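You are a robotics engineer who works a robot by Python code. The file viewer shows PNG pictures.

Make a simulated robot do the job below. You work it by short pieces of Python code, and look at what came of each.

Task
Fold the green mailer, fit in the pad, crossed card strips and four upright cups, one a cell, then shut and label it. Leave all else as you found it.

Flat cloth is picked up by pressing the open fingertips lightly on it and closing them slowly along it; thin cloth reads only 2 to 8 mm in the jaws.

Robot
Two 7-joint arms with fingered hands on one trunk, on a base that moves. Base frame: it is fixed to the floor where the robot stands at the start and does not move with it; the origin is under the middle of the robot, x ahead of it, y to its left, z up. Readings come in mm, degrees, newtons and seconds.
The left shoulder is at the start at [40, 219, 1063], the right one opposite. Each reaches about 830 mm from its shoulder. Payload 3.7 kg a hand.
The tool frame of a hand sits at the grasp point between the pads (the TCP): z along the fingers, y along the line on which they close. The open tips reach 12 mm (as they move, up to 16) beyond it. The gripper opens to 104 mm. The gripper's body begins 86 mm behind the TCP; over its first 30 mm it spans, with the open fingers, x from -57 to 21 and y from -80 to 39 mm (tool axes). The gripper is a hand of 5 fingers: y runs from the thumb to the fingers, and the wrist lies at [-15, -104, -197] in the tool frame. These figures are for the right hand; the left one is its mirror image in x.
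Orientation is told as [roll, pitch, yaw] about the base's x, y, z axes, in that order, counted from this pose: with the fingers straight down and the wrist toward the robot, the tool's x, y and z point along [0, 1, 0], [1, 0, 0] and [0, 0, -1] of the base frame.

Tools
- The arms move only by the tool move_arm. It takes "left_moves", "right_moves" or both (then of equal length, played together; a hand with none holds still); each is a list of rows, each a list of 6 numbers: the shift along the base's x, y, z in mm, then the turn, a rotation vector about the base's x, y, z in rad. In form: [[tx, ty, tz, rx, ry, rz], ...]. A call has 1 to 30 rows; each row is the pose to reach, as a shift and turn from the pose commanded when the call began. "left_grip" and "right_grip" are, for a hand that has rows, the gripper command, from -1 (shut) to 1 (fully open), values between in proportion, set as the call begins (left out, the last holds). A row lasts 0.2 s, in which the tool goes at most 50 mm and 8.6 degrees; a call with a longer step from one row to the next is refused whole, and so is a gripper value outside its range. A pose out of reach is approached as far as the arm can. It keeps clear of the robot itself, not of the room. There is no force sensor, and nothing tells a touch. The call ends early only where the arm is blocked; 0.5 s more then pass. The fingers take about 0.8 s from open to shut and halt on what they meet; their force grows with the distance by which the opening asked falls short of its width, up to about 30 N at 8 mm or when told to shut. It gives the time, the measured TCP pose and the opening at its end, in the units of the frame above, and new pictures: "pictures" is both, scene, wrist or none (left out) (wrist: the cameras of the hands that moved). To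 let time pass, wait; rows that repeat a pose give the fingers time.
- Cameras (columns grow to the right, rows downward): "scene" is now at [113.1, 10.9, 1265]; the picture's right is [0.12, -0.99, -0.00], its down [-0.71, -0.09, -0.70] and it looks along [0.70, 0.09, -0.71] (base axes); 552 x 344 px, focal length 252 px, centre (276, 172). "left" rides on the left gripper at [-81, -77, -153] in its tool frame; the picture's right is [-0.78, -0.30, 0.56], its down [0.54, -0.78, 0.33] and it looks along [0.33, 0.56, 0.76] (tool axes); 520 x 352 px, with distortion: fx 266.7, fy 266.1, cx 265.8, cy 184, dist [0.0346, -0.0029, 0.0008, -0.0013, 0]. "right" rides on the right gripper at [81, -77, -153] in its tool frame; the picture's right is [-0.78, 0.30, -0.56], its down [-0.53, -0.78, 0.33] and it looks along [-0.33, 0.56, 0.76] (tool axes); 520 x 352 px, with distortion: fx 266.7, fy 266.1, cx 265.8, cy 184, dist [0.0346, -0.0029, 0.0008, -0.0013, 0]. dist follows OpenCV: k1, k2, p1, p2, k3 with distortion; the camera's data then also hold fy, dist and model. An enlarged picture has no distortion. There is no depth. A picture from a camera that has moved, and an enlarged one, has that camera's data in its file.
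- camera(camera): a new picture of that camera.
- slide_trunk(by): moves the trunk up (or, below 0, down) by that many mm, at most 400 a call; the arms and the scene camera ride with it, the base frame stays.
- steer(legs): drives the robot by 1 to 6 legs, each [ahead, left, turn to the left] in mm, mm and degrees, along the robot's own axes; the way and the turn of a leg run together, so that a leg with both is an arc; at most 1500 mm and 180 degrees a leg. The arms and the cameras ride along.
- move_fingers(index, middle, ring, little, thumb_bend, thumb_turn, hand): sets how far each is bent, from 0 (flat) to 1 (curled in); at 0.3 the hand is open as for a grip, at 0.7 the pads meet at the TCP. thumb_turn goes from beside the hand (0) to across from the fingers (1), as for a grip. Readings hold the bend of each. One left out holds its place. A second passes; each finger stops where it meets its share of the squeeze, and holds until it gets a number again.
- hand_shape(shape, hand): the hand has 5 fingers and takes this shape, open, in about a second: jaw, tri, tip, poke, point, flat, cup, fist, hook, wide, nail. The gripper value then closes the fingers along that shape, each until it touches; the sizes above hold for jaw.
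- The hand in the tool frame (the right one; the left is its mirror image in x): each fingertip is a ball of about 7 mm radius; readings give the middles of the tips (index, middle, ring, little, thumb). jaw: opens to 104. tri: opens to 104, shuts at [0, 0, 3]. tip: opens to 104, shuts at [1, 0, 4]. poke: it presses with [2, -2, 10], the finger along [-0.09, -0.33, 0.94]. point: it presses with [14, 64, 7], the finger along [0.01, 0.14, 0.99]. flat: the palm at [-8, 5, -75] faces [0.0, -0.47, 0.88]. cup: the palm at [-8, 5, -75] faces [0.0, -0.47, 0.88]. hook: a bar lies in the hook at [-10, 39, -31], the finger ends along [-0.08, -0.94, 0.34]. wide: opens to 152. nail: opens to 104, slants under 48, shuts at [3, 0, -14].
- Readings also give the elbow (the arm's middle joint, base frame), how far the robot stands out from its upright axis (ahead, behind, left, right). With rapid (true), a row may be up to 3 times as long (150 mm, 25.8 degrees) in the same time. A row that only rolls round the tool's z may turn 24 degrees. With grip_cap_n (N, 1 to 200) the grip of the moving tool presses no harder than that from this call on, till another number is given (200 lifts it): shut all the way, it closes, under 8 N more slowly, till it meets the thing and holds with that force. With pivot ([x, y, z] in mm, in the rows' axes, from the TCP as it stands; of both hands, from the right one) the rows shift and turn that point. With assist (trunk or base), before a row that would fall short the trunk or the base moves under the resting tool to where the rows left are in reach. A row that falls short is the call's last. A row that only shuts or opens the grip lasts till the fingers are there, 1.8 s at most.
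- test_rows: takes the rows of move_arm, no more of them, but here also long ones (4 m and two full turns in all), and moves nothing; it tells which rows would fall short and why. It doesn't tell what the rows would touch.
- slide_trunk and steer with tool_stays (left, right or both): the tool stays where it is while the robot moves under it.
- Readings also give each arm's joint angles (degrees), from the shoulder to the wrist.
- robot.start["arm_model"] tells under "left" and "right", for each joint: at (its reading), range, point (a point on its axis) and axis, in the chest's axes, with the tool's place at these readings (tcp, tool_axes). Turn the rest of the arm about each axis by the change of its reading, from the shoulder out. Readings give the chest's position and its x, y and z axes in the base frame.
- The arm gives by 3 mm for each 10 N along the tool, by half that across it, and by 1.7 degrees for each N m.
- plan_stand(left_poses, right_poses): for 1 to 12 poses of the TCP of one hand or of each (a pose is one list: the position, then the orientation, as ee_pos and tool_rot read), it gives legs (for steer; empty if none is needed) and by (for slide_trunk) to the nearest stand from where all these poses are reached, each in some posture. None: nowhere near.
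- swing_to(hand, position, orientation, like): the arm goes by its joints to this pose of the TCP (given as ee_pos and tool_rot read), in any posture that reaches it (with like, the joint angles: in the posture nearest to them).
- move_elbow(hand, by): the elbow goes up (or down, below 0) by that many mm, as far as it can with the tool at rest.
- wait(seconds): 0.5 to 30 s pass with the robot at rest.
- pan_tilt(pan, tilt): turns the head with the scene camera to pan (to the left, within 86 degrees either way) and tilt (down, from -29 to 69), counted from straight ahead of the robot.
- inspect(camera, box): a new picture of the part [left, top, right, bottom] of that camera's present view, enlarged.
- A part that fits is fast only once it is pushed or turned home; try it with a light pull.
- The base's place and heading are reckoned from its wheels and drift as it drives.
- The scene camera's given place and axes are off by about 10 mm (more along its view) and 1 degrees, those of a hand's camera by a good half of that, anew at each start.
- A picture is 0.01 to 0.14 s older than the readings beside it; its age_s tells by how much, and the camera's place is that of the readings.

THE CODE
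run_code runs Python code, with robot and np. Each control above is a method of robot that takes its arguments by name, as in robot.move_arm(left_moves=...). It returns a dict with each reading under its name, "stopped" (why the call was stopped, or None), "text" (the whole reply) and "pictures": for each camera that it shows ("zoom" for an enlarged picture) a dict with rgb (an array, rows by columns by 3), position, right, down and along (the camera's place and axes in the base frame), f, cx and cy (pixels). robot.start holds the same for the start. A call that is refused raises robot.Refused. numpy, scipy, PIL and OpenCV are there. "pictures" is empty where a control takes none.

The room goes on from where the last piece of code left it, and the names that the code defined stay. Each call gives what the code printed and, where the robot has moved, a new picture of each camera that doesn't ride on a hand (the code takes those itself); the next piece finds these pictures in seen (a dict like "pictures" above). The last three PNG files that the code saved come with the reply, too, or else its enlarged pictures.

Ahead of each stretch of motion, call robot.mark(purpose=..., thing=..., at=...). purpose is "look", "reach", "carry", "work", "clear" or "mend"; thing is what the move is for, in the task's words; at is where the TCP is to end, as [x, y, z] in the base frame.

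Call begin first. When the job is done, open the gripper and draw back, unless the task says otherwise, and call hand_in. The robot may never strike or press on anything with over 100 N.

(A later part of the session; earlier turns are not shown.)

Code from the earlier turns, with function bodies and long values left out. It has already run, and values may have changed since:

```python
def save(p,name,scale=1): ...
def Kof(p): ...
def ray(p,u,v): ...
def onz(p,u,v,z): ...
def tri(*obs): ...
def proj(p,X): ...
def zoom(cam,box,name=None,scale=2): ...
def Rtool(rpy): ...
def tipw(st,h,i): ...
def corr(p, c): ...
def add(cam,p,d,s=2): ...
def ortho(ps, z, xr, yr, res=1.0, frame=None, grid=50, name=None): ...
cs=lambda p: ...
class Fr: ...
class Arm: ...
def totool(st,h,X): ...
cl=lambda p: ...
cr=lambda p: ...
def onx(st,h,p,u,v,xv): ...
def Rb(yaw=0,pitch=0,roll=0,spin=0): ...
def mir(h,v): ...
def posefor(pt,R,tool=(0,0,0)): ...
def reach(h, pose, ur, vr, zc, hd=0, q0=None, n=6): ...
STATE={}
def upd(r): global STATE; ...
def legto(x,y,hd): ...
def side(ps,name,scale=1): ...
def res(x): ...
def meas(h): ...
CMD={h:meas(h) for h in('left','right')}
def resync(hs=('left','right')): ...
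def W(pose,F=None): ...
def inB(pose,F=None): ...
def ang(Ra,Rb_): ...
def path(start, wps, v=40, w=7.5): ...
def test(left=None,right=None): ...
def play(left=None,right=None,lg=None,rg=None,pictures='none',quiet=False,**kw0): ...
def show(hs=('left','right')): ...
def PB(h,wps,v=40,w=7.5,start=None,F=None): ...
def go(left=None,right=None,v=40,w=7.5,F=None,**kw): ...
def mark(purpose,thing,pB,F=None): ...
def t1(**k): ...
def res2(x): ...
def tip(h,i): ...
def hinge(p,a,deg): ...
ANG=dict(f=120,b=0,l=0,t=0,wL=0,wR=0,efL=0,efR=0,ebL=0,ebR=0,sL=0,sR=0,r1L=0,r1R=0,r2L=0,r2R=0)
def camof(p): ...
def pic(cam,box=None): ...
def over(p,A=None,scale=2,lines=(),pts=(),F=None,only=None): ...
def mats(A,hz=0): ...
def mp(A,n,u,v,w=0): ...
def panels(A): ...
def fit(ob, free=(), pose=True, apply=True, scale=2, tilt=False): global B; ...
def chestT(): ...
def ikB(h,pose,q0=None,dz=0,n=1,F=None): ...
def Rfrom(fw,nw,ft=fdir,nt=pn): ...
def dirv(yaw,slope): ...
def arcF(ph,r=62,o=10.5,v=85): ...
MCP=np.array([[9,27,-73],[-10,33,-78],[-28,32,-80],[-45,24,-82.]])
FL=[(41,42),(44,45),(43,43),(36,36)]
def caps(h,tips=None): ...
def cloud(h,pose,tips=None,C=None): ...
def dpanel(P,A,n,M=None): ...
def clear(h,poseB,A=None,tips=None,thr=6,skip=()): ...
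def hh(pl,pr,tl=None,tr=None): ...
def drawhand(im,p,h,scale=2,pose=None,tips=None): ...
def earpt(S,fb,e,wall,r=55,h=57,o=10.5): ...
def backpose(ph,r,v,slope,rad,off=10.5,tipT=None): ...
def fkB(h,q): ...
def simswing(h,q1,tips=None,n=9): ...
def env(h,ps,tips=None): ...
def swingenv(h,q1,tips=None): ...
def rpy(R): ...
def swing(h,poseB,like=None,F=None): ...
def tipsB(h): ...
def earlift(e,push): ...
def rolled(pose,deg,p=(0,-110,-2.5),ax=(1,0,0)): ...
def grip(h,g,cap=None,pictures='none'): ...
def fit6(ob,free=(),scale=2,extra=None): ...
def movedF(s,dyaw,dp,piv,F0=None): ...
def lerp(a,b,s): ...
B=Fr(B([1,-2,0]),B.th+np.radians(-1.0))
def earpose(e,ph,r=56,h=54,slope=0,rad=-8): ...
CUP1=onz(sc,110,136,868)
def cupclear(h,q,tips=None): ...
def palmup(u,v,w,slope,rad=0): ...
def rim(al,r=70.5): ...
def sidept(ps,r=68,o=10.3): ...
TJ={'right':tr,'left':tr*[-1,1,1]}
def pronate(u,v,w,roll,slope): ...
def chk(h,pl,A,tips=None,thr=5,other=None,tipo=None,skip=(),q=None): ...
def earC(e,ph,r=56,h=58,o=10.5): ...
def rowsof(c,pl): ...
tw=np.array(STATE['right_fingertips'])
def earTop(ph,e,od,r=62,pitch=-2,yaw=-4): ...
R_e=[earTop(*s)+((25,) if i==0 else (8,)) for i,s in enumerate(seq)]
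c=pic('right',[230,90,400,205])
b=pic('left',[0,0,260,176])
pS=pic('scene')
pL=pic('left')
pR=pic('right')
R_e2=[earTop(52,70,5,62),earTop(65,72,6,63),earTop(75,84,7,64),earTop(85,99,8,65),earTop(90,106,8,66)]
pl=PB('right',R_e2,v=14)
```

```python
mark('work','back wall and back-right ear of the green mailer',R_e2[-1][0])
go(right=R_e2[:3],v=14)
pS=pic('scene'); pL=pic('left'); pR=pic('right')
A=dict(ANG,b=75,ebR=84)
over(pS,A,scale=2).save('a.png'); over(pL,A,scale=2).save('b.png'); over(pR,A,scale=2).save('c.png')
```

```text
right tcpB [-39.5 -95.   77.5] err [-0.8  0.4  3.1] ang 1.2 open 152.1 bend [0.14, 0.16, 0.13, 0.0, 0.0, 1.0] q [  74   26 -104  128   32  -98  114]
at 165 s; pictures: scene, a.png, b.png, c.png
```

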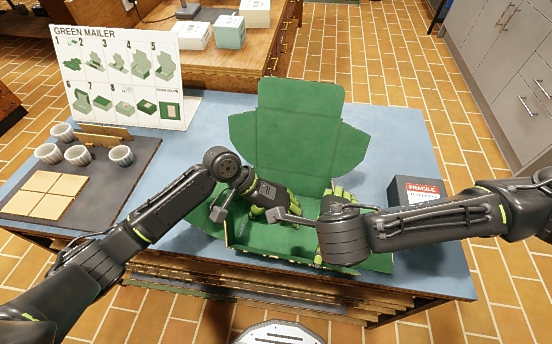

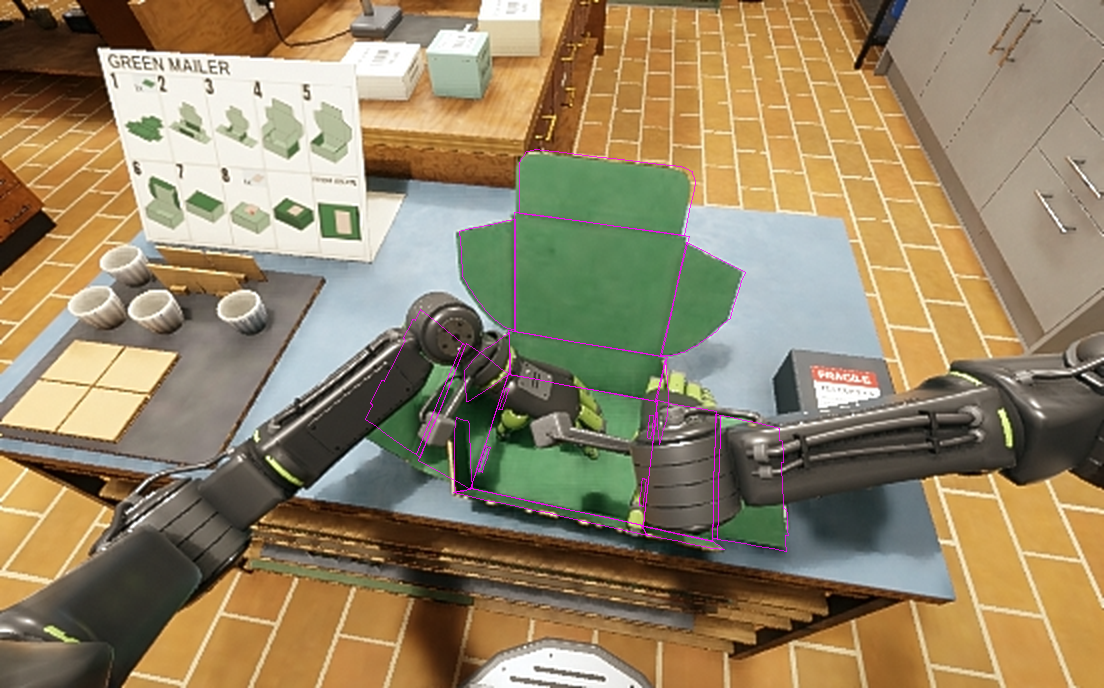

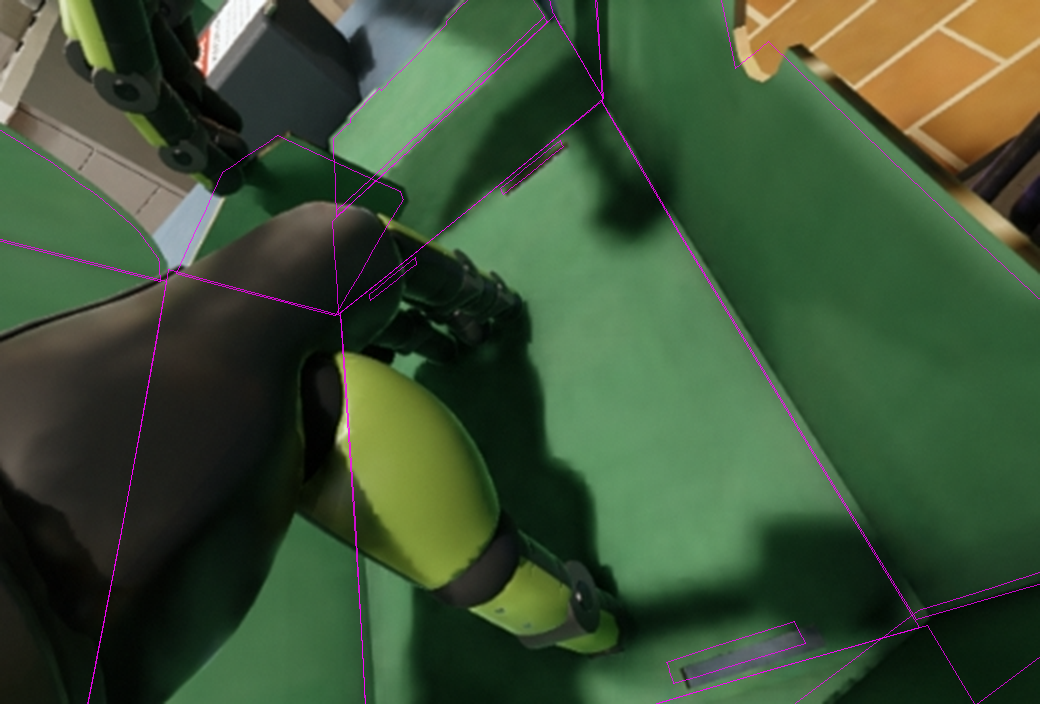

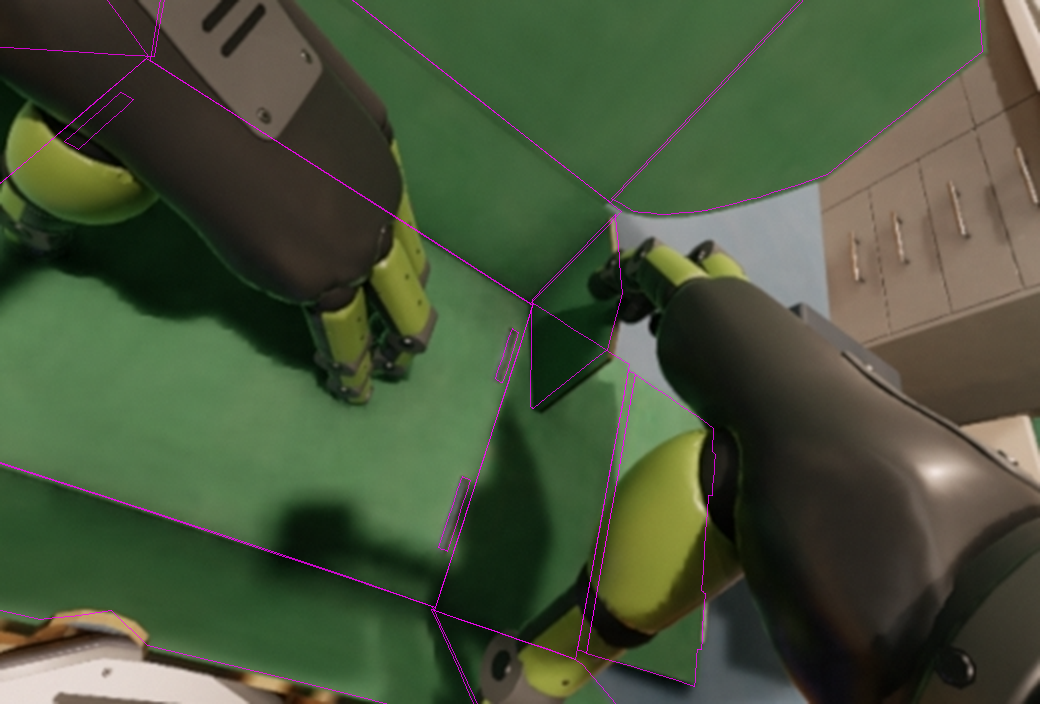

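```python
z1=pic('left',[50,20,220,135]); z2=pic('right',[250,85,390,215])
A=dict(ANG,b=75,ebR=80)
over(z1,A,scale=1.5,only=['eb','back'],pts=[tipw(STATE,'right',i) for i in range(4)]).save('a.png'); over(z2,A,scale=1.5,only=['eb','back'],pts=[tipw(STATE,'right',i) for i in range(4)]).save('b.png')
print(tipsB('right')); 
r=upd(robot.camera(camera='left')); show()
```

```text
[[  43.   -95.3   91. ]
 [  43.2 -112.1   90.5]
 [  42.5 -128.3   93. ]
 [  35.1 -147.4  114.1]
 [-122.5  -88.5   93.1]]
left tcpB [-12.   26.   10.6] err [-0.3 -0.9  4.6] ang 0.9 open 97.5 bend [0.3, 0.3, 0.3, 0.31, 0.35, 0.97] q [ 29  26 -42  97  68 -77 -52]
right tcpB [-39.5 -95.   77.5] err [-0.8  0.4  3.1] ang 1.2 open 152.1 bend [0.14, 0.16, 0.13, 0.0, 0.0, 1.0] q [  74   26 -104  128   32  -98  114]
at 168 s; pictures: a.png, b.png
```

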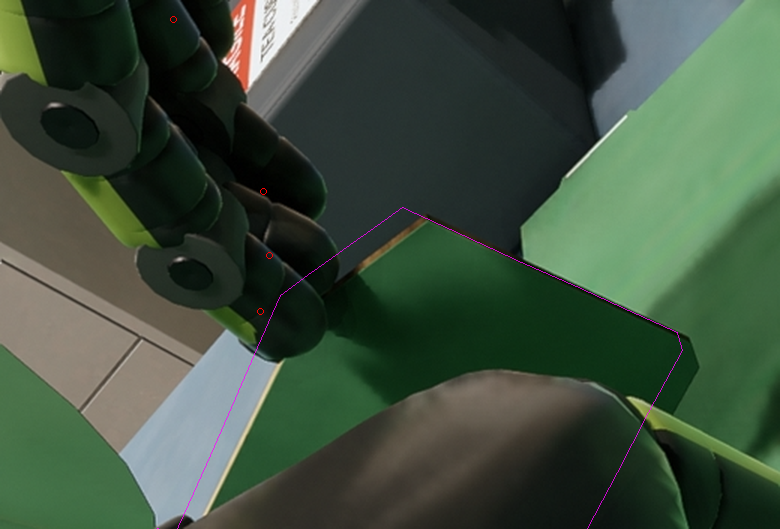

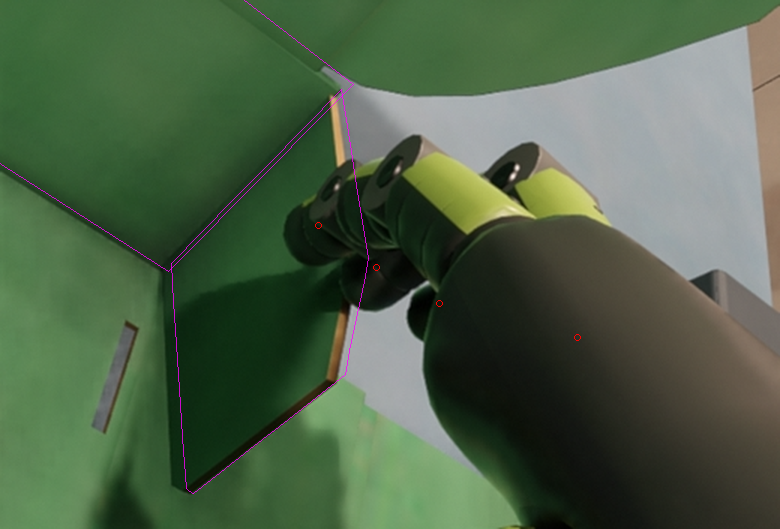

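```python
def thumbtip(b):
    return np.array([np.polyval(np.polyfit([0,.3,.7],y,2),b) for y in ([1.1,.2,0],[-83,-59.3,-8],[-15.1,2.3,3])])
def tips_tb(b): 
    t=tw.copy(); t[4]=thumbtip(b); return t
tipF=np.array([21.9,-87.5,70.8])
def holdC(pitch,dz=0,yaw=-4): return posefor(tipF+[0,0,dz],Rb(yaw,pitch),tw[1])
def wallby(ps,tips):
    P,Rr,N=cloud('right',ps,tips);m=(N=='th')|(N=='t4');P,Rr=P[m],Rr[m]
    for f in np.arange(55,110,.5):
        A=dict(ANG,f=f);d,_=dpanel(P,A,'front',mats(A));d=d-Rr
        if d.min()>0: 
            i=d.argmin();return f,np.linalg.norm(P[i]-P[-1]).round(1),P[-1].round()
for b in [0,.1,.2,.3,.38,.46]:
    print(b,[(p,)+wallby(holdC(p,4),tips_tb(b))[:2] for p in [-6,-3,0,3,6,9]])
for p in [-6,0,6,9]: print(p,clear('right',holdC(p,4),dict(ANG,b=90,ebR=103),tw,6),hh(inB(CMD['left']),holdC(p),None,tw),ikB('right',holdC(p)))
```

```text
0 [(-6, np.float64(55.0), np.float64(0.0)), (-3, np.float64(55.0), np.float64(0.0)), (0, np.float64(55.0), np.float64(0.0)), (3, np.float64(55.0), np.float64(0.0)), (6, np.float64(55.5), np.float64(0.0)), (9, np.float64(56.5), np.float64(10.5))]
0.1 [(-6, np.float64(55.0), np.float64(0.0)), (-3, np.float64(55.0), np.float64(0.0)), (0, np.float64(60.0), np.float64(0.0)), (3, np.float64(62.5), np.float64(5.2)), (6, np.float64(65.5), np.float64(21.0)), (9, np.float64(70.5), np.float64(30.8))]
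0.2 [(-6, np.float64(55.0), np.float64(0.0)), (-3, np.float64(55.0), np.float64(0.0)), (0, np.float64(70.0), np.float64(10.5)), (3, np.float64(74.0), np.float64(21.0)), (6, np.float64(77.0), np.float64(31.3)), (9, np.float64(79.0), np.float64(41.7))]
0.3 [(-6, np.float64(55.0), np.float64(0.0)), (-3, np.float64(55.0), np.float64(0.0)), (0, np.float64(55.0), np.float64(0.0)), (3, np.float64(81.5), np.float64(26.2)), (6, np.float64(83.0), np.float64(36.5)), (9, np.float64(84.5), np.float64(41.7))]
0.38 [(-6, np.float64(55.0), np.float64(0.0)), (-3, np.float64(55.0), np.float64(0.0)), (0, np.float64(55.0), np.float64(0.0)), (3, np.float64(55.0), np.float64(0.0)), (6, np.float64(55.0), np.float64(0.0)), (9, np.float64(87.0), np.float64(41.4))]
0.46 [(-6, np.float64(55.0), np.float64(0.0)), (-3, np.float64(55.0), np.float64(0.0)), (0, np.float64(55.0), np.float64(0.0)), (3, np.float64(55.0), np.float64(0.0)), (6, np.float64(55.0), np.float64(0.0)), (9, np.float64(55.0), np.float64(0.0))]
-6 ['ebR-t1 -1'] f1-t0 40 (array([  71.75,   21.82, -102.11,  124.34,   37.12,  -97.65,  114.26]), np.float64(0.009404442647891805))
0 ['ebR-t1 -1'] f1-t0 40 (array([  70.39,   19.94, -106.1 ,  125.09,   29.17, -100.93,  117.73]), np.float64(0.0135144982612652))
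6 ['ebR-t1 -1'] f1-t0 40 (array([  68.95,   17.88, -110.35,  124.89,   21.49, -104.33,  120.75]), np.float64(0.12589516341704052))
9 ['ebR-t1 -1'] f1-t0 40 (array([  68.15,   16.79, -112.48,  124.38,   17.75, -106.05,  122.05]), np.float64(0.0034661843656145523))
at 168 s; pictures: none, as the robot has not moved
```

```python
w1=posefor(np.array([27.5,-95.8,76.8]),Rb(-4,-1),tw[1]); print(R_e2[3][0]+R_e2[3][1]@tw[1], R_e2[4][0]+R_e2[4][1]@tw[1])
tipF=np.array([21.9,-87.5,70.0])
w1=posefor(R_e2[3][0]+R_e2[3][1]@tw[1]+[0,-1,0],Rb(-4,-1),tw[1])
go(right=[w1,holdC(0)],v=12)
print(tipsB('right'))
pS=pic('scene'); pL=pic('left'); pR=pic('right')
A=dict(ANG,b=90,ebR=103)
over(pS,A,scale=2).save('a.png'); over(pL,A,scale=2).save('b.png'); over(pR,A,scale=2).save('c.png')
```

```text
[ 25.22 -94.36  72.92] [ 19.08 -85.88  66.76]
right tcpB [-57.  -70.   63.1] err [0.6 0.7 5.1] ang 1.1 open 151.4 bend [0.14, 0.16, 0.13, 0.0, 0.0, 1.0] q [  71   19 -106  126   29 -102  119]
[[  24.9  -69.8   79.5]
 [  24.7  -87.1   77.5]
 [  24.5 -102.9   81.6]
 [  16.6 -121.9  102.5]
 [-140.5  -64.    75.8]]
at 172 s; pictures: scene, a.png, b.png, c.png
```

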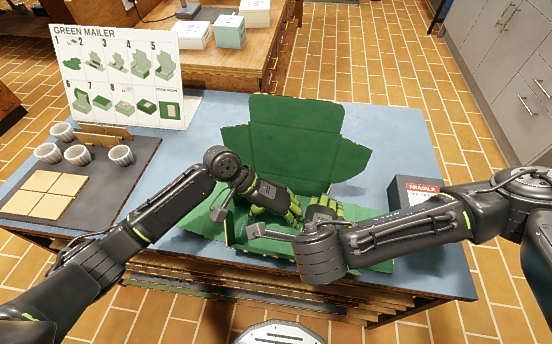

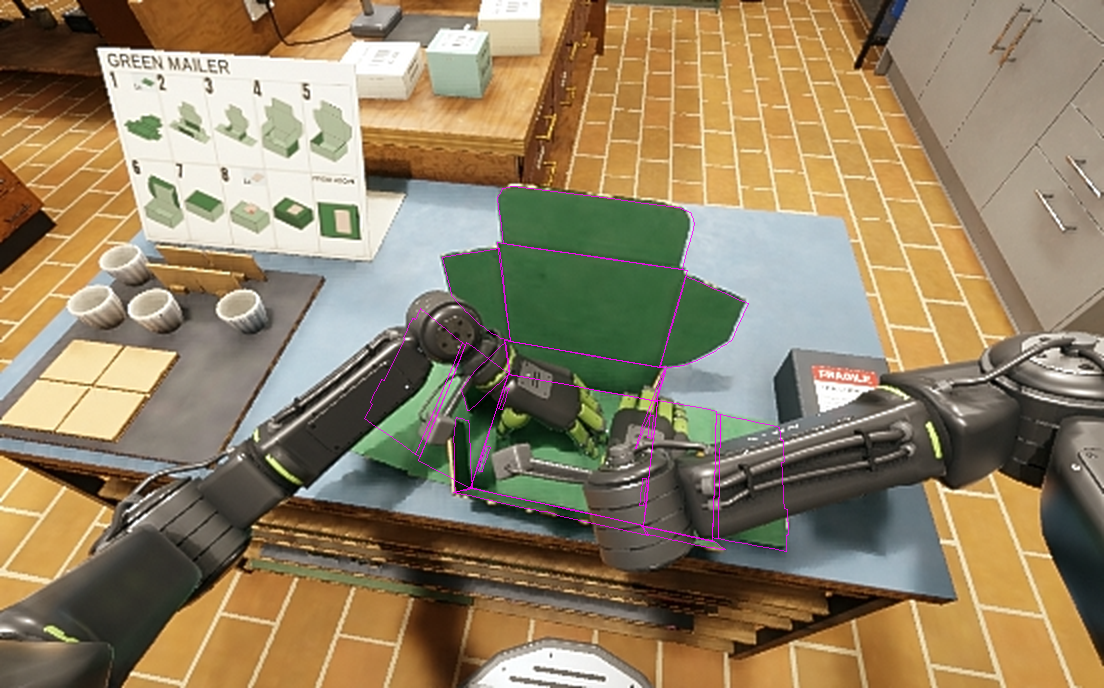

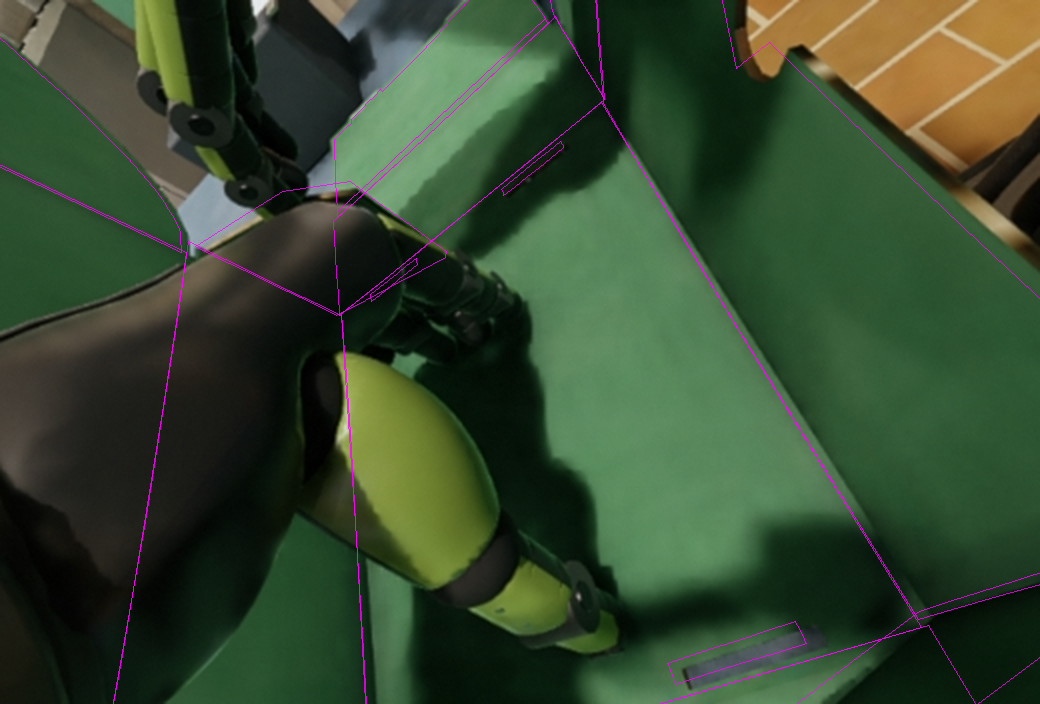

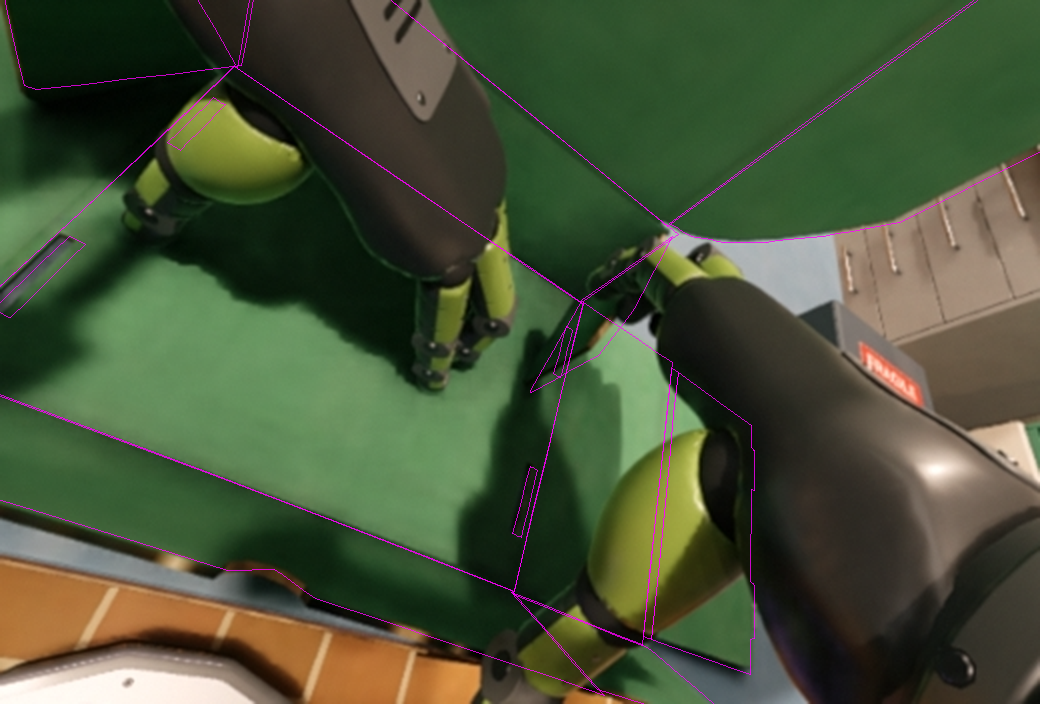

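```python
ANG.update(b=89,ebR=104)
z=pic('scene',[160,150,280,260])
ims=[]
for s in (47,25,10):
    ims.append(over(z,dict(ANG,sL=s),scale=1,only=['sideL','inL','rollL','efL','ebL']))
side(ims,'a.png')
over(z,None,scale=2).save('b.png')
```

```text
at 174 s; pictures: a.png, b.png
```

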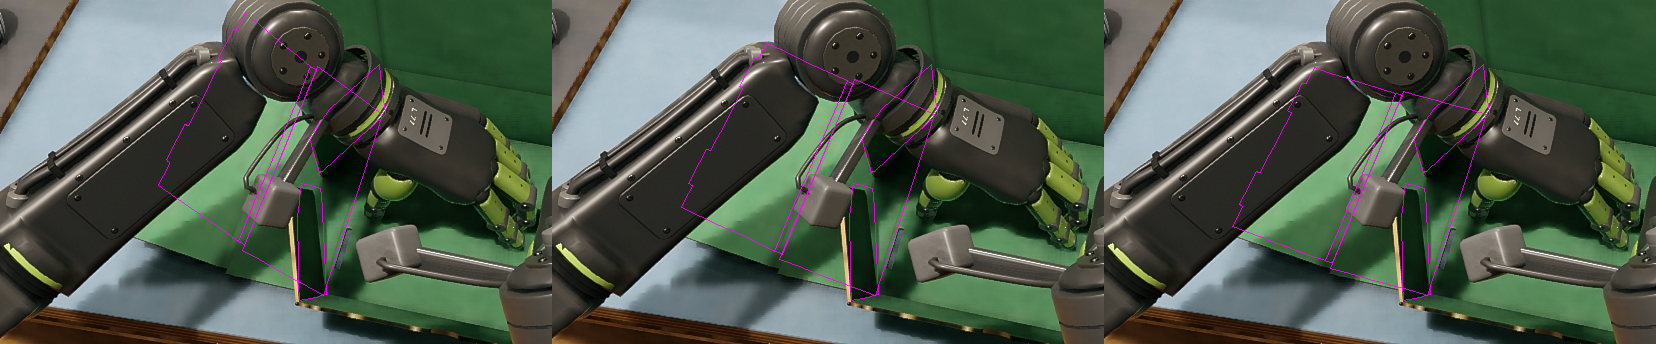

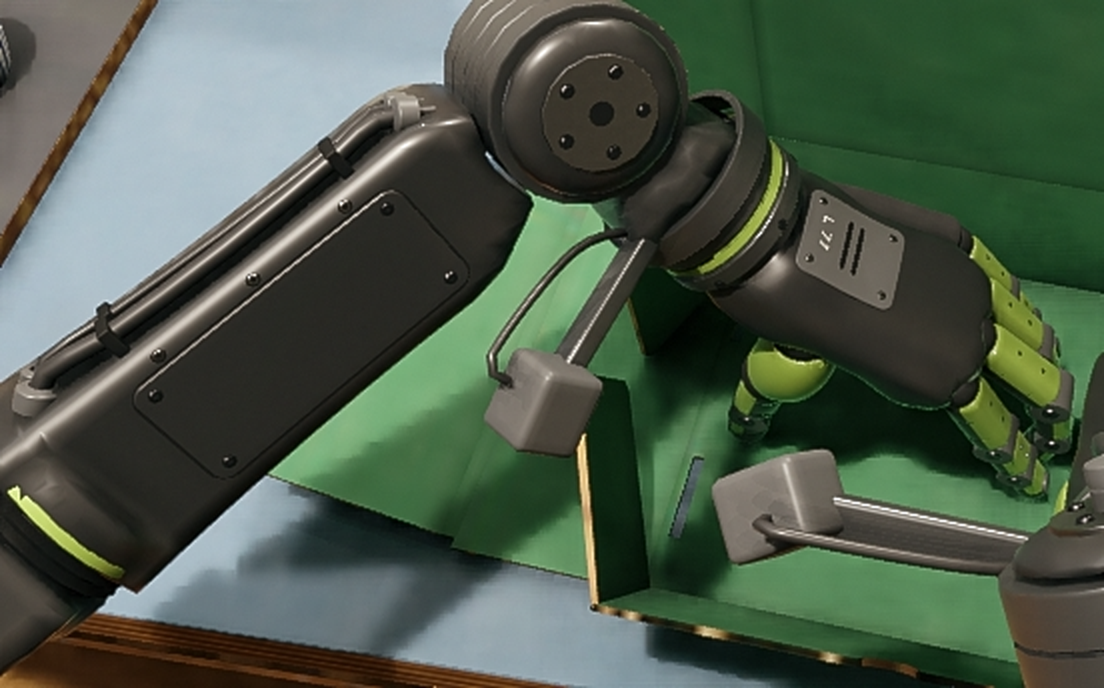

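```python
fit([(z,'ebL',(89.3,185),(645,355)),(z,'sideL',(-87.5,185.5),(452,548))],free=('ebL','sL'),pose=False)
TL=TJ['left']
def thE(e,r=66,h=58,o=13,dz=0,yaw=-90,roll=0,pitch=0): return posefor(earpt('L','b',e,89,r,h,o)+[0,0,dz],Rb(yaw,pitch,roll),TL[4])
print(Rb(-90,0,8)@[0,0,-100],Rb(-90,0,8)@[0,100,0])
for roll in (0,8,-8):
  for e,dz in [(50,28),(50,0),(75,0),(95,0),(110,0),(110,30)]:
    ps=thE(e,dz=dz,roll=roll);A=dict(ANG,ebL=max(e,ANG['ebL']),sL=40 if e>90 else 5)
    print(roll,e,ps[0].round(),clear('left',ps,A,TL,8),hh(ps,inB(meas('right')),TL,None),ikB('left',ps)[0].round(),round(ikB('left',ps)[1]))
```

```text
shift [0. 0.] turn 0.0 {'ebL': np.float64(64.9), 'sL': np.float64(2.7)} res [1.8 2. ]
[-13.92  -0.    99.03] [   0. -100.    0.]
0 50 [45. 97. 89.] ['lid-f2 6', 'lid-f3 -10', 'lid-palm -14', 'lid-t2 7', 'lid-t3 -8', 'wingL-palm -11', 'wingL-wrist -8'] t0-f0 94 [ 43.  29. -37.  87.  79. -89. -59.] 0
0 50 [45. 97. 61.] ['back-f2 6', 'back-f3 5', 'back-t2 7', 'back-t3 -6', 'lid-f2 5', 'lid-f3 -10', 'lid-palm -14', 'lid-t2 7', 'lid-t3 -8', 'wingL-palm -11', 'wingL-wrist -9'] t0-t0 97 [ 41.  29. -38.  85.  78. -86. -62.] 0
0 75 [27. 74. 61.] ['lid-f3 7', 'lid-palm 3', 'ebL-t4 1', 'ebL-th 1'] f1-t0 72 [ 39.  28. -39.  91.  76. -86. -57.] 0
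0 95 [21. 52. 61.] ['ebL-t4 1', 'ebL-th 2'] f1-t0 49 [ 38.  27. -40.  93.  74. -85. -54.] 0
0 110 [21. 34. 61.] ['ebL-t4 1', 'ebL-th 2'] f1-t0 31 [ 39.  24. -41.  92.  73. -85. -52.] 0
0 110 [21. 34. 91.] [] t0-f0 29 [ 41.  25. -40.  95.  74. -88. -49.] 0
8 50 [45. 97. 89.] ['lid-f3 -4', 'lid-palm -2', 'lid-t2 8', 'lid-t3 -4', 'wingL-palm 2'] t0-f0 94 [ 39.  32. -36.  95.  76. -84. -60.] 0
8 50 [45. 97. 61.] ['back-t2 7', 'back-t3 0', 'lid-f3 -4', 'lid-palm -3', 'lid-t3 -5', 'wingL-palm 2'] t0-t0 97 [ 37.  32. -37.  93.  75. -81. -63.] 0
8 75 [27. 74. 61.] ['ebL-t4 0', 'ebL-th 1'] f1-t0 71 [ 35.  31. -38.  98.  73. -80. -58.] 0
8 95 [20. 52. 61.] ['ebL-t4 1', 'ebL-th 3'] f1-f0 48 [ 35.  29. -39. 100.  70. -80. -55.] 0
8 110 [21. 34. 61.] ['ebL-t4 2', 'ebL-th 4'] f1-t0 31 [ 35.  27. -40. 100.  68. -80. -53.] 0
8 110 [21. 34. 91.] [] t0-f0 29 [ 38.  27. -39. 102.  70. -83. -50.] 0
-8 50 [46. 97. 89.] ['lid-f2 -5', 'lid-f3 -6', 'lid-palm -10', 'lid-t2 5', 'lid-t3 -7', 'wingL-palm -12', 'wingL-wrist -27'] t0-f0 94 [ 47.  26. -38.  79.  82. -94. -58.] 0
-8 50 [46. 97. 61.] ['back-f2 3', 'back-f3 -0', 'back-t2 5', 'back-t3 -7', 'lid-f2 -5', 'lid-f3 -6', 'lid-palm -10', 'lid-t2 6', 'lid-t3 -6', 'wingL-palm -12', 'wingL-wrist -29'] t0-t0 96 [ 45.  26. -39.  76.  81. -92. -61.] 0
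-8 75 [27. 74. 61.] ['back-f3 6', 'back-t3 6', 'lid-f3 -4', 'lid-palm -9', 'lid-t3 5', 'lid-wrist 5', 'wingL-palm -3', 'wingL-wrist -13', 'ebL-t4 1', 'ebL-th 0'] f1-t0 72 [ 42.  26. -40.  83.  80. -91. -56.] 0
-8 95 [21. 52. 61.] ['lid-f3 2', 'lid-palm -3', 'lid-wrist -1', 'wingL-palm 7', 'wingL-wrist -8', 'ebL-t4 1', 'ebL-th 0'] f1-t0 49 [ 42.  24. -41.  85.  78. -90. -53.] 0
-8 110 [21. 34. 61.] ['lid-f3 2', 'lid-palm -3', 'lid-wrist -5', 'tuck-wrist 1', 'wingL-wrist -13', 'ebL-t4 1', 'ebL-th 1'] f1-t0 32 [ 42.  22. -41.  84.  77. -89. -52.] 0
-8 110 [21. 34. 91.] ['lid-f3 2', 'lid-palm -3', 'lid-wrist -4', 'tuck-wrist -2', 'wingL-wrist -5'] t0-f0 29 [ 44.  22. -40.  87.  78. -92. -48.] 0
at 174 s; pictures: none, as the robot has not moved
```

```python
def thP(p,yaw=-97,roll=9,pitch=0): return posefor(p,Rb(yaw,pitch,roll),TL[4])
L_e=[thP((-4,88,50),-91,3),thP((10,100,86),-95,7),thP((20,135,86)),thP((21,153,76))+(20,),thP((21,153,58))+(14,),thP((23,126,58))+(16,),thP((25,96,58))+(16,),thP((25,97,86))+(25,)]
for ps,e in zip(L_e,[65,65,65,65,65,83,104,100]):
    A=dict(ANG,ebL=e,sL=40 if e>80 else 3)
    print(e,ps[0].round(),clear('left',ps,A,TL,8),hh(ps,inB(meas('right')),TL,None),ikB('left',ps)[0].round())
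L_up=[(np.array([-5,110,140.]),Rb(-93,8,4)),(np.array([-12,215,175.]),Rb(-90,18,0))]
pl=PB('left',L_e+L_up,v=38);t1(left=pl)
chk('left',PB('left',L_up,v=38,start=W(L_e[-1])),dict(ANG,ebL=85,sL=45),TL,8)
print(B.inv(CUP1) if len(CUP1)==3 else CUP1)
```

```text
65 [-5. 29. 52.] [] f1-f0 26 [ 34.  27. -41. 100.  70. -82. -51.]
65 [ 5. 41. 88.] [] t2-f0 33 [ 37.  29. -39. 103.  73. -85. -54.]
65 [13. 76. 88.] [] t2-f0 68 [ 37.  33. -37. 101.  77. -84. -62.]
65 [14. 94. 78.] [] t2-f0 86 [ 36.  35. -36. 100.  79. -84. -65.]
65 [14. 94. 60.] ['ebL-t4 5'] t2-t0 88 [ 34.  34. -37.  98.  78. -82. -67.]
83 [16. 67. 60.] ['ebL-t4 2', 'ebL-th 2'] t2-t0 62 [ 35.  31. -39.  98.  75. -82. -64.]
104 [18. 37. 60.] ['ebL-t4 -4', 'ebL-th -1'] f1-f0 33 [ 36.  27. -41.  98.  72. -81. -61.]
100 [18. 38. 88.] ['ebL-t4 6'] t1-f0 32 [ 38.  28. -40. 100.  74. -84. -58.]
every row is in reach
left 6 end q [ 34.  47. -16.  90. 108. -97. -69.]
[ 84.52 497.81  65.62]
at 176 s; pictures: scene
```

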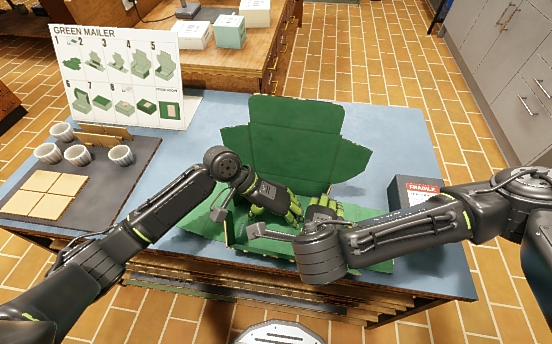

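```python
mark('work','back-left ear of the green mailer',L_e[-2][0])
go(left=L_e[:-1],v=32)
show(['right'])
pS=pic('scene'); pL=pic('left'); pR=pic('right')
A=dict(ANG,ebL=106,sL=30)
over(pS,A,scale=2).save('a.png'); over(pL,A,scale=2).save('b.png'); over(pR,A,scale=2).save('c.png')
```

```text
left tcpB [17.  36.6 61. ] err [-0.6 -0.6  0.7] ang 0.4 open 101.8 bend [0.3, 0.3, 0.3, 0.31, 0.32, 0.97] q [ 36  28 -41  99  72 -81 -60]
right tcpB [-57.4 -70.3  60.6] err [0.3 0.5 2.6] ang 0.6 open 152.1 bend [0.14, 0.16, 0.13, 0.0, 0.0, 1.0] q [  71   19 -106  126   29 -102  119]
at 178 s; pictures: scene, a.png, b.png, c.png
```

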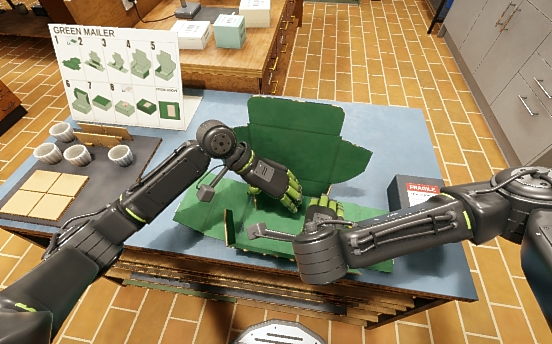

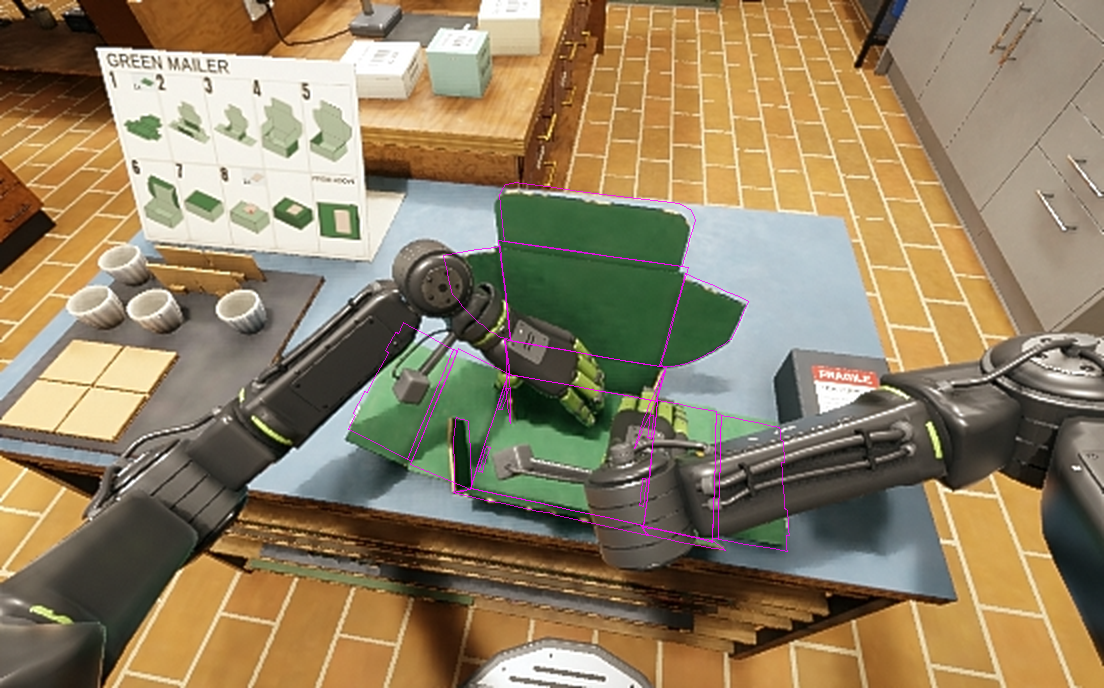

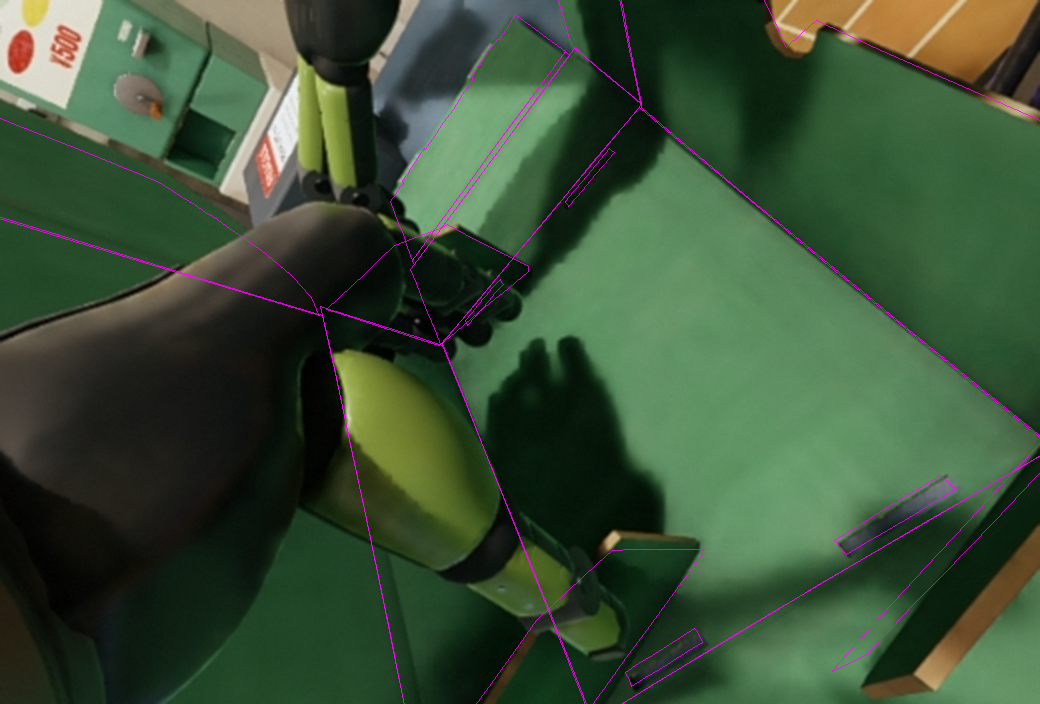

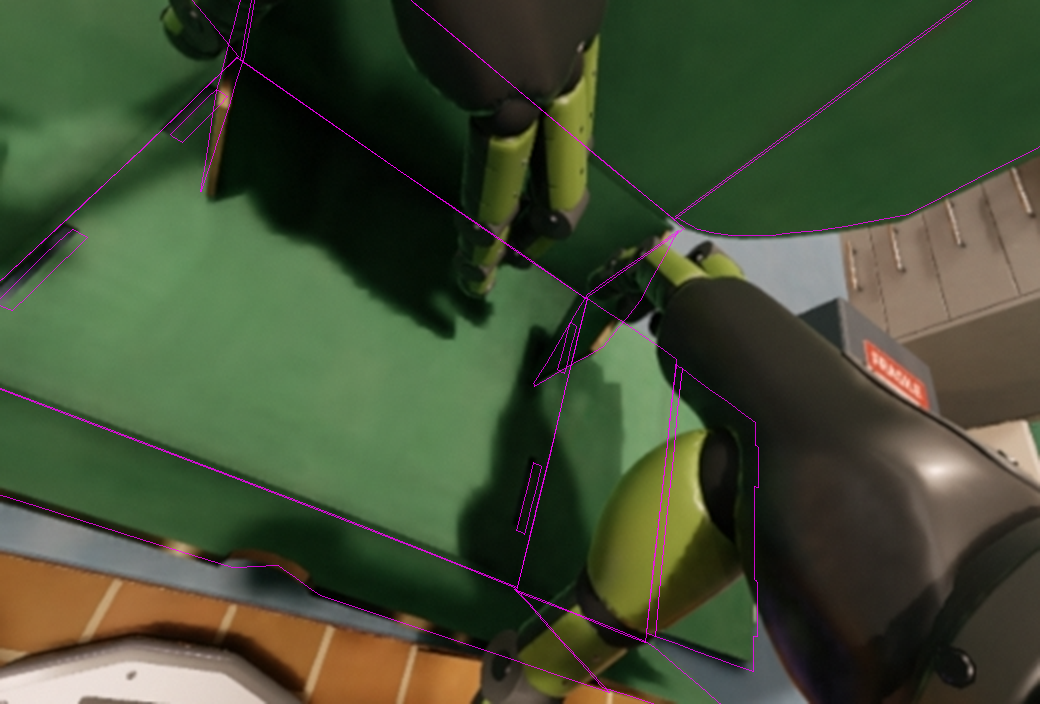

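```python
fit([(pS,'inL',(-80,267.7),(347,438)),(pS,'sideL',(-87.5,185.5),(408,466)),(pS,'tuck',(405,75),(515,188)),(pS,'tuck',(405,-75),(675,204)),(pS,'wingR',(300,-165),(748,305))],free=('sL','r2L','b'),pose=False)
print(MCP,FL)
def tipsJ(h,g):
    s=(1-g)/2; o=TJ['right']; c=np.array([[6,7,4],[-11,7,4],[-27,8,0],[-42,10,-12],[0,-8,3.]])
    t=o+(c-o)*s; t[:,2]+=4*(1-g*g)
    return t*[-1,1,1] if h=='left' else t
def Awrap(S,s,th,**k): return dict(ANG,**{'s'+S:s,'r1'+S:th/2,'r2'+S:th/2},**k)
def wrap(S,s,th,pitch,tips,r=55,u=2,pre=0,yaw=None):
    h='left' if S=='L' else 'right';sg=1 if S=='L' else -1;A=Awrap(S,s,th);M=mats(A)
    R=Rb(-90*sg if yaw is None else yaw,pitch)
    for ex in np.arange(0,40,.5):
        ps=posefor(mp(A,'in'+S,u,sg*(191.5+r),-8-ex),R,tips[1])
        P,Rr,N=cloud(h,ps,tips);m=np.isin(N,['f0','f1','f2','f3','t0','t1','t2','t3']);d,_=dpanel(P[m],A,'in'+S,M)
        if (d-Rr[m]).min()>=-0.5-pre: break
    return ps,ex
tg=tipsJ('left',.17);q=None
for s,th,p,r in [(25,8,28,58),(40,10,35,58),(55,14,42,58),(70,20,50,57),(80,26,55,56),(87,32,55,55),(90,45,50,55),(90,60,42,55),(90,75,33,55),(90,90,25,55),(90,105,20,55),(90,120,15,58)]:
    ps,ex=wrap('L',s,th,p,tg,r);q,e=ikB('left',ps,q)
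    print(s,th,p,ps[0].round(),'ex',ex,'tip',(ps[0]+ps[1]@tg[1]).round(),'thumb',(ps[0]+ps[1]@tg[4]).round(),clear('left',ps,Awrap('L',s,th,ebL=88,efL=88),tg,4,skip=('inL',)),q.round(),round(e),cupclear('left',ps,tg),np.round(env('left',ps,tg)))
```

```text
shift [0. 0.] turn 0.0 {'sL': np.float64(26.6), 'r2L': np.float64(-10.8), 'b': np.float64(89.9)} res [1.  0.7 1.  2.  0.8]
[[  9.  27. -73.]
 [-10.  33. -78.]
 [-28.  32. -80.]
 [-45.  24. -82.]] [(41, 42), (44, 45), (43, 43), (36, 36)]
25 8 28 [ -9. 284.  35.] ex 19.0 tip [  2. 247.  45.] thumb [ -9. 314.  11.] [] [  32.   43.  -23.   53.  111. -100. -105.] 0 46 [86. 58.  4.]
40 10 35 [ -9. 255.  75.] ex 7.0 tip [  2. 220.  90.] thumb [ -9. 283.  48.] [] [  30.   43.  -19.   60.  117. -101.  -98.] 0 63 [113.  58.  40.]
55 14 42 [ -9. 218. 101.] ex 2.0 tip [  2. 185. 121.] thumb [ -9. 242.  71.] [] [ 27.  41. -17.  66. 122. -99. -93.] 0 72 [126.  58.  64.]
70 20 50 [ -9. 175. 113.] ex 2.0 tip [  2. 145. 137.] thumb [ -9. 194.  80.] [] [ 24.  37. -15.  69. 126. -96. -92.] 0 74 [108.  58.  73.]
80 26 55 [ -9. 142. 114.] ex 2.0 tip [  2. 114. 140.] thumb [ -9. 159.  79.] [] [ 22.  33. -15.  71. 128. -94. -92.] 0 82 [90. 58. 72.]
87 32 55 [ -9. 119. 111.] ex 2.0 tip [  2.  91. 138.] thumb [ -9. 136.  77.] [] [ 21.  32. -16.  73. 127. -91. -91.] 0 98 [999.  58.  69.]
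90 45 50 [ -9. 103. 107.] ex 2.0 tip [  2.  72. 131.] thumb [ -9. 122.  74.] [] [ 21.  32. -18.  78. 123. -87. -88.] 0 121 [999.  58.  66.]
90 60 42 [ -9.  94. 101.] ex 1.5 tip [  2.  61. 120.] thumb [ -9. 118.  70.] ['sideL-t4 1'] [ 22.  34. -21.  84. 117. -83. -84.] 0 147 [999.  58.  63.]
90 75 33 [-9. 88. 94.] ex 2.0 tip [  2.  52. 108.] thumb [ -9. 116.  68.] ['sideL-t4 -0'] [ 24.  36. -25.  89. 110. -80. -78.] 0 176 [999.  58.  60.]
90 90 25 [-9. 85. 84.] ex 1.5 tip [ 2. 47. 93.] thumb [ -9. 116.  62.] ['sideL-t4 -0'] [ 27.  37. -29.  92. 103. -78. -72.] 0 202 [ 999. -999.   55.]
90 105 20 [-9. 84. 73.] ex 2.0 tip [ 2. 46. 78.] thumb [ -9. 118.  54.] ['sideL-t4 1'] [ 28.  37. -32.  94.  98. -77. -69.] 0 214 [ 999. -999.   46.]
90 120 15 [-9. 84. 60.] ex 2.0 tip [ 2. 46. 62.] thumb [ -9. 119.  44.] ['sideL-t4 3'] [ 29.  37. -34.  94.  93. -77. -67.] 0 225 [ 999. -999.   36.]
at 178 s; pictures: none, as the robot has not moved
```

```python
ANG.update(r2L=0,sL=26,b=90)
Lw=[(thP((25,97,88))[0],thP((25,97,88))[1],28),(np.array([5,100,118.]),Rb(-94,6,5)),(np.array([-9,220,125.]),Rb(-90,16)),(np.array([-9,296,100.]),Rb(-90,24))]
pl=PB('left',Lw,v=42);chk('left',pl,dict(ANG,ebL=90,sL=30,r2L=7),tg,6);t1(left=pl)
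mark('reach','left side flap of the green mailer',Lw[-1][0])
play(left=pl,lg=.17)
print(np.array(STATE['left_fingertips']),tg)
pS=pic('scene'); pL=pic('left'); pR=pic('right')
A=dict(ANG,ebL=84)
over(pS,A,scale=2).save('a.png'); over(pL,A,scale=2).save('b.png'); over(pR,A,scale=2).save('c.png')
```

```text
left 8 end q [  32.   47.  -17.   65.  110. -103.  -93.]
every row is in reach
left tcpB [-11.5 292.5 105. ] err [-2.5 -3.5  5. ] ang 0.3 open 60.9 bend [0.47, 0.47, 0.46, 0.47, 0.46, 1.0] q [  31   47  -14   68  109 -103  -92]
[[ -6.   37.4   4.4]
 [ 10.3  38.1   3.8]
 [ 28.8  38.1   0.3]
 [ 41.5  39.5 -11.6]
 [ -0.6 -38.2   2.4]] [[ -6.12  36.89   7.3 ]
 [ 10.77  37.54   7.94]
 [ 27.53  38.3    4.06]
 [ 42.64  37.55 -12.27]
 [ -0.12 -38.01   6.47]]
at 181 s; pictures: scene, a.png, b.png, c.png
```

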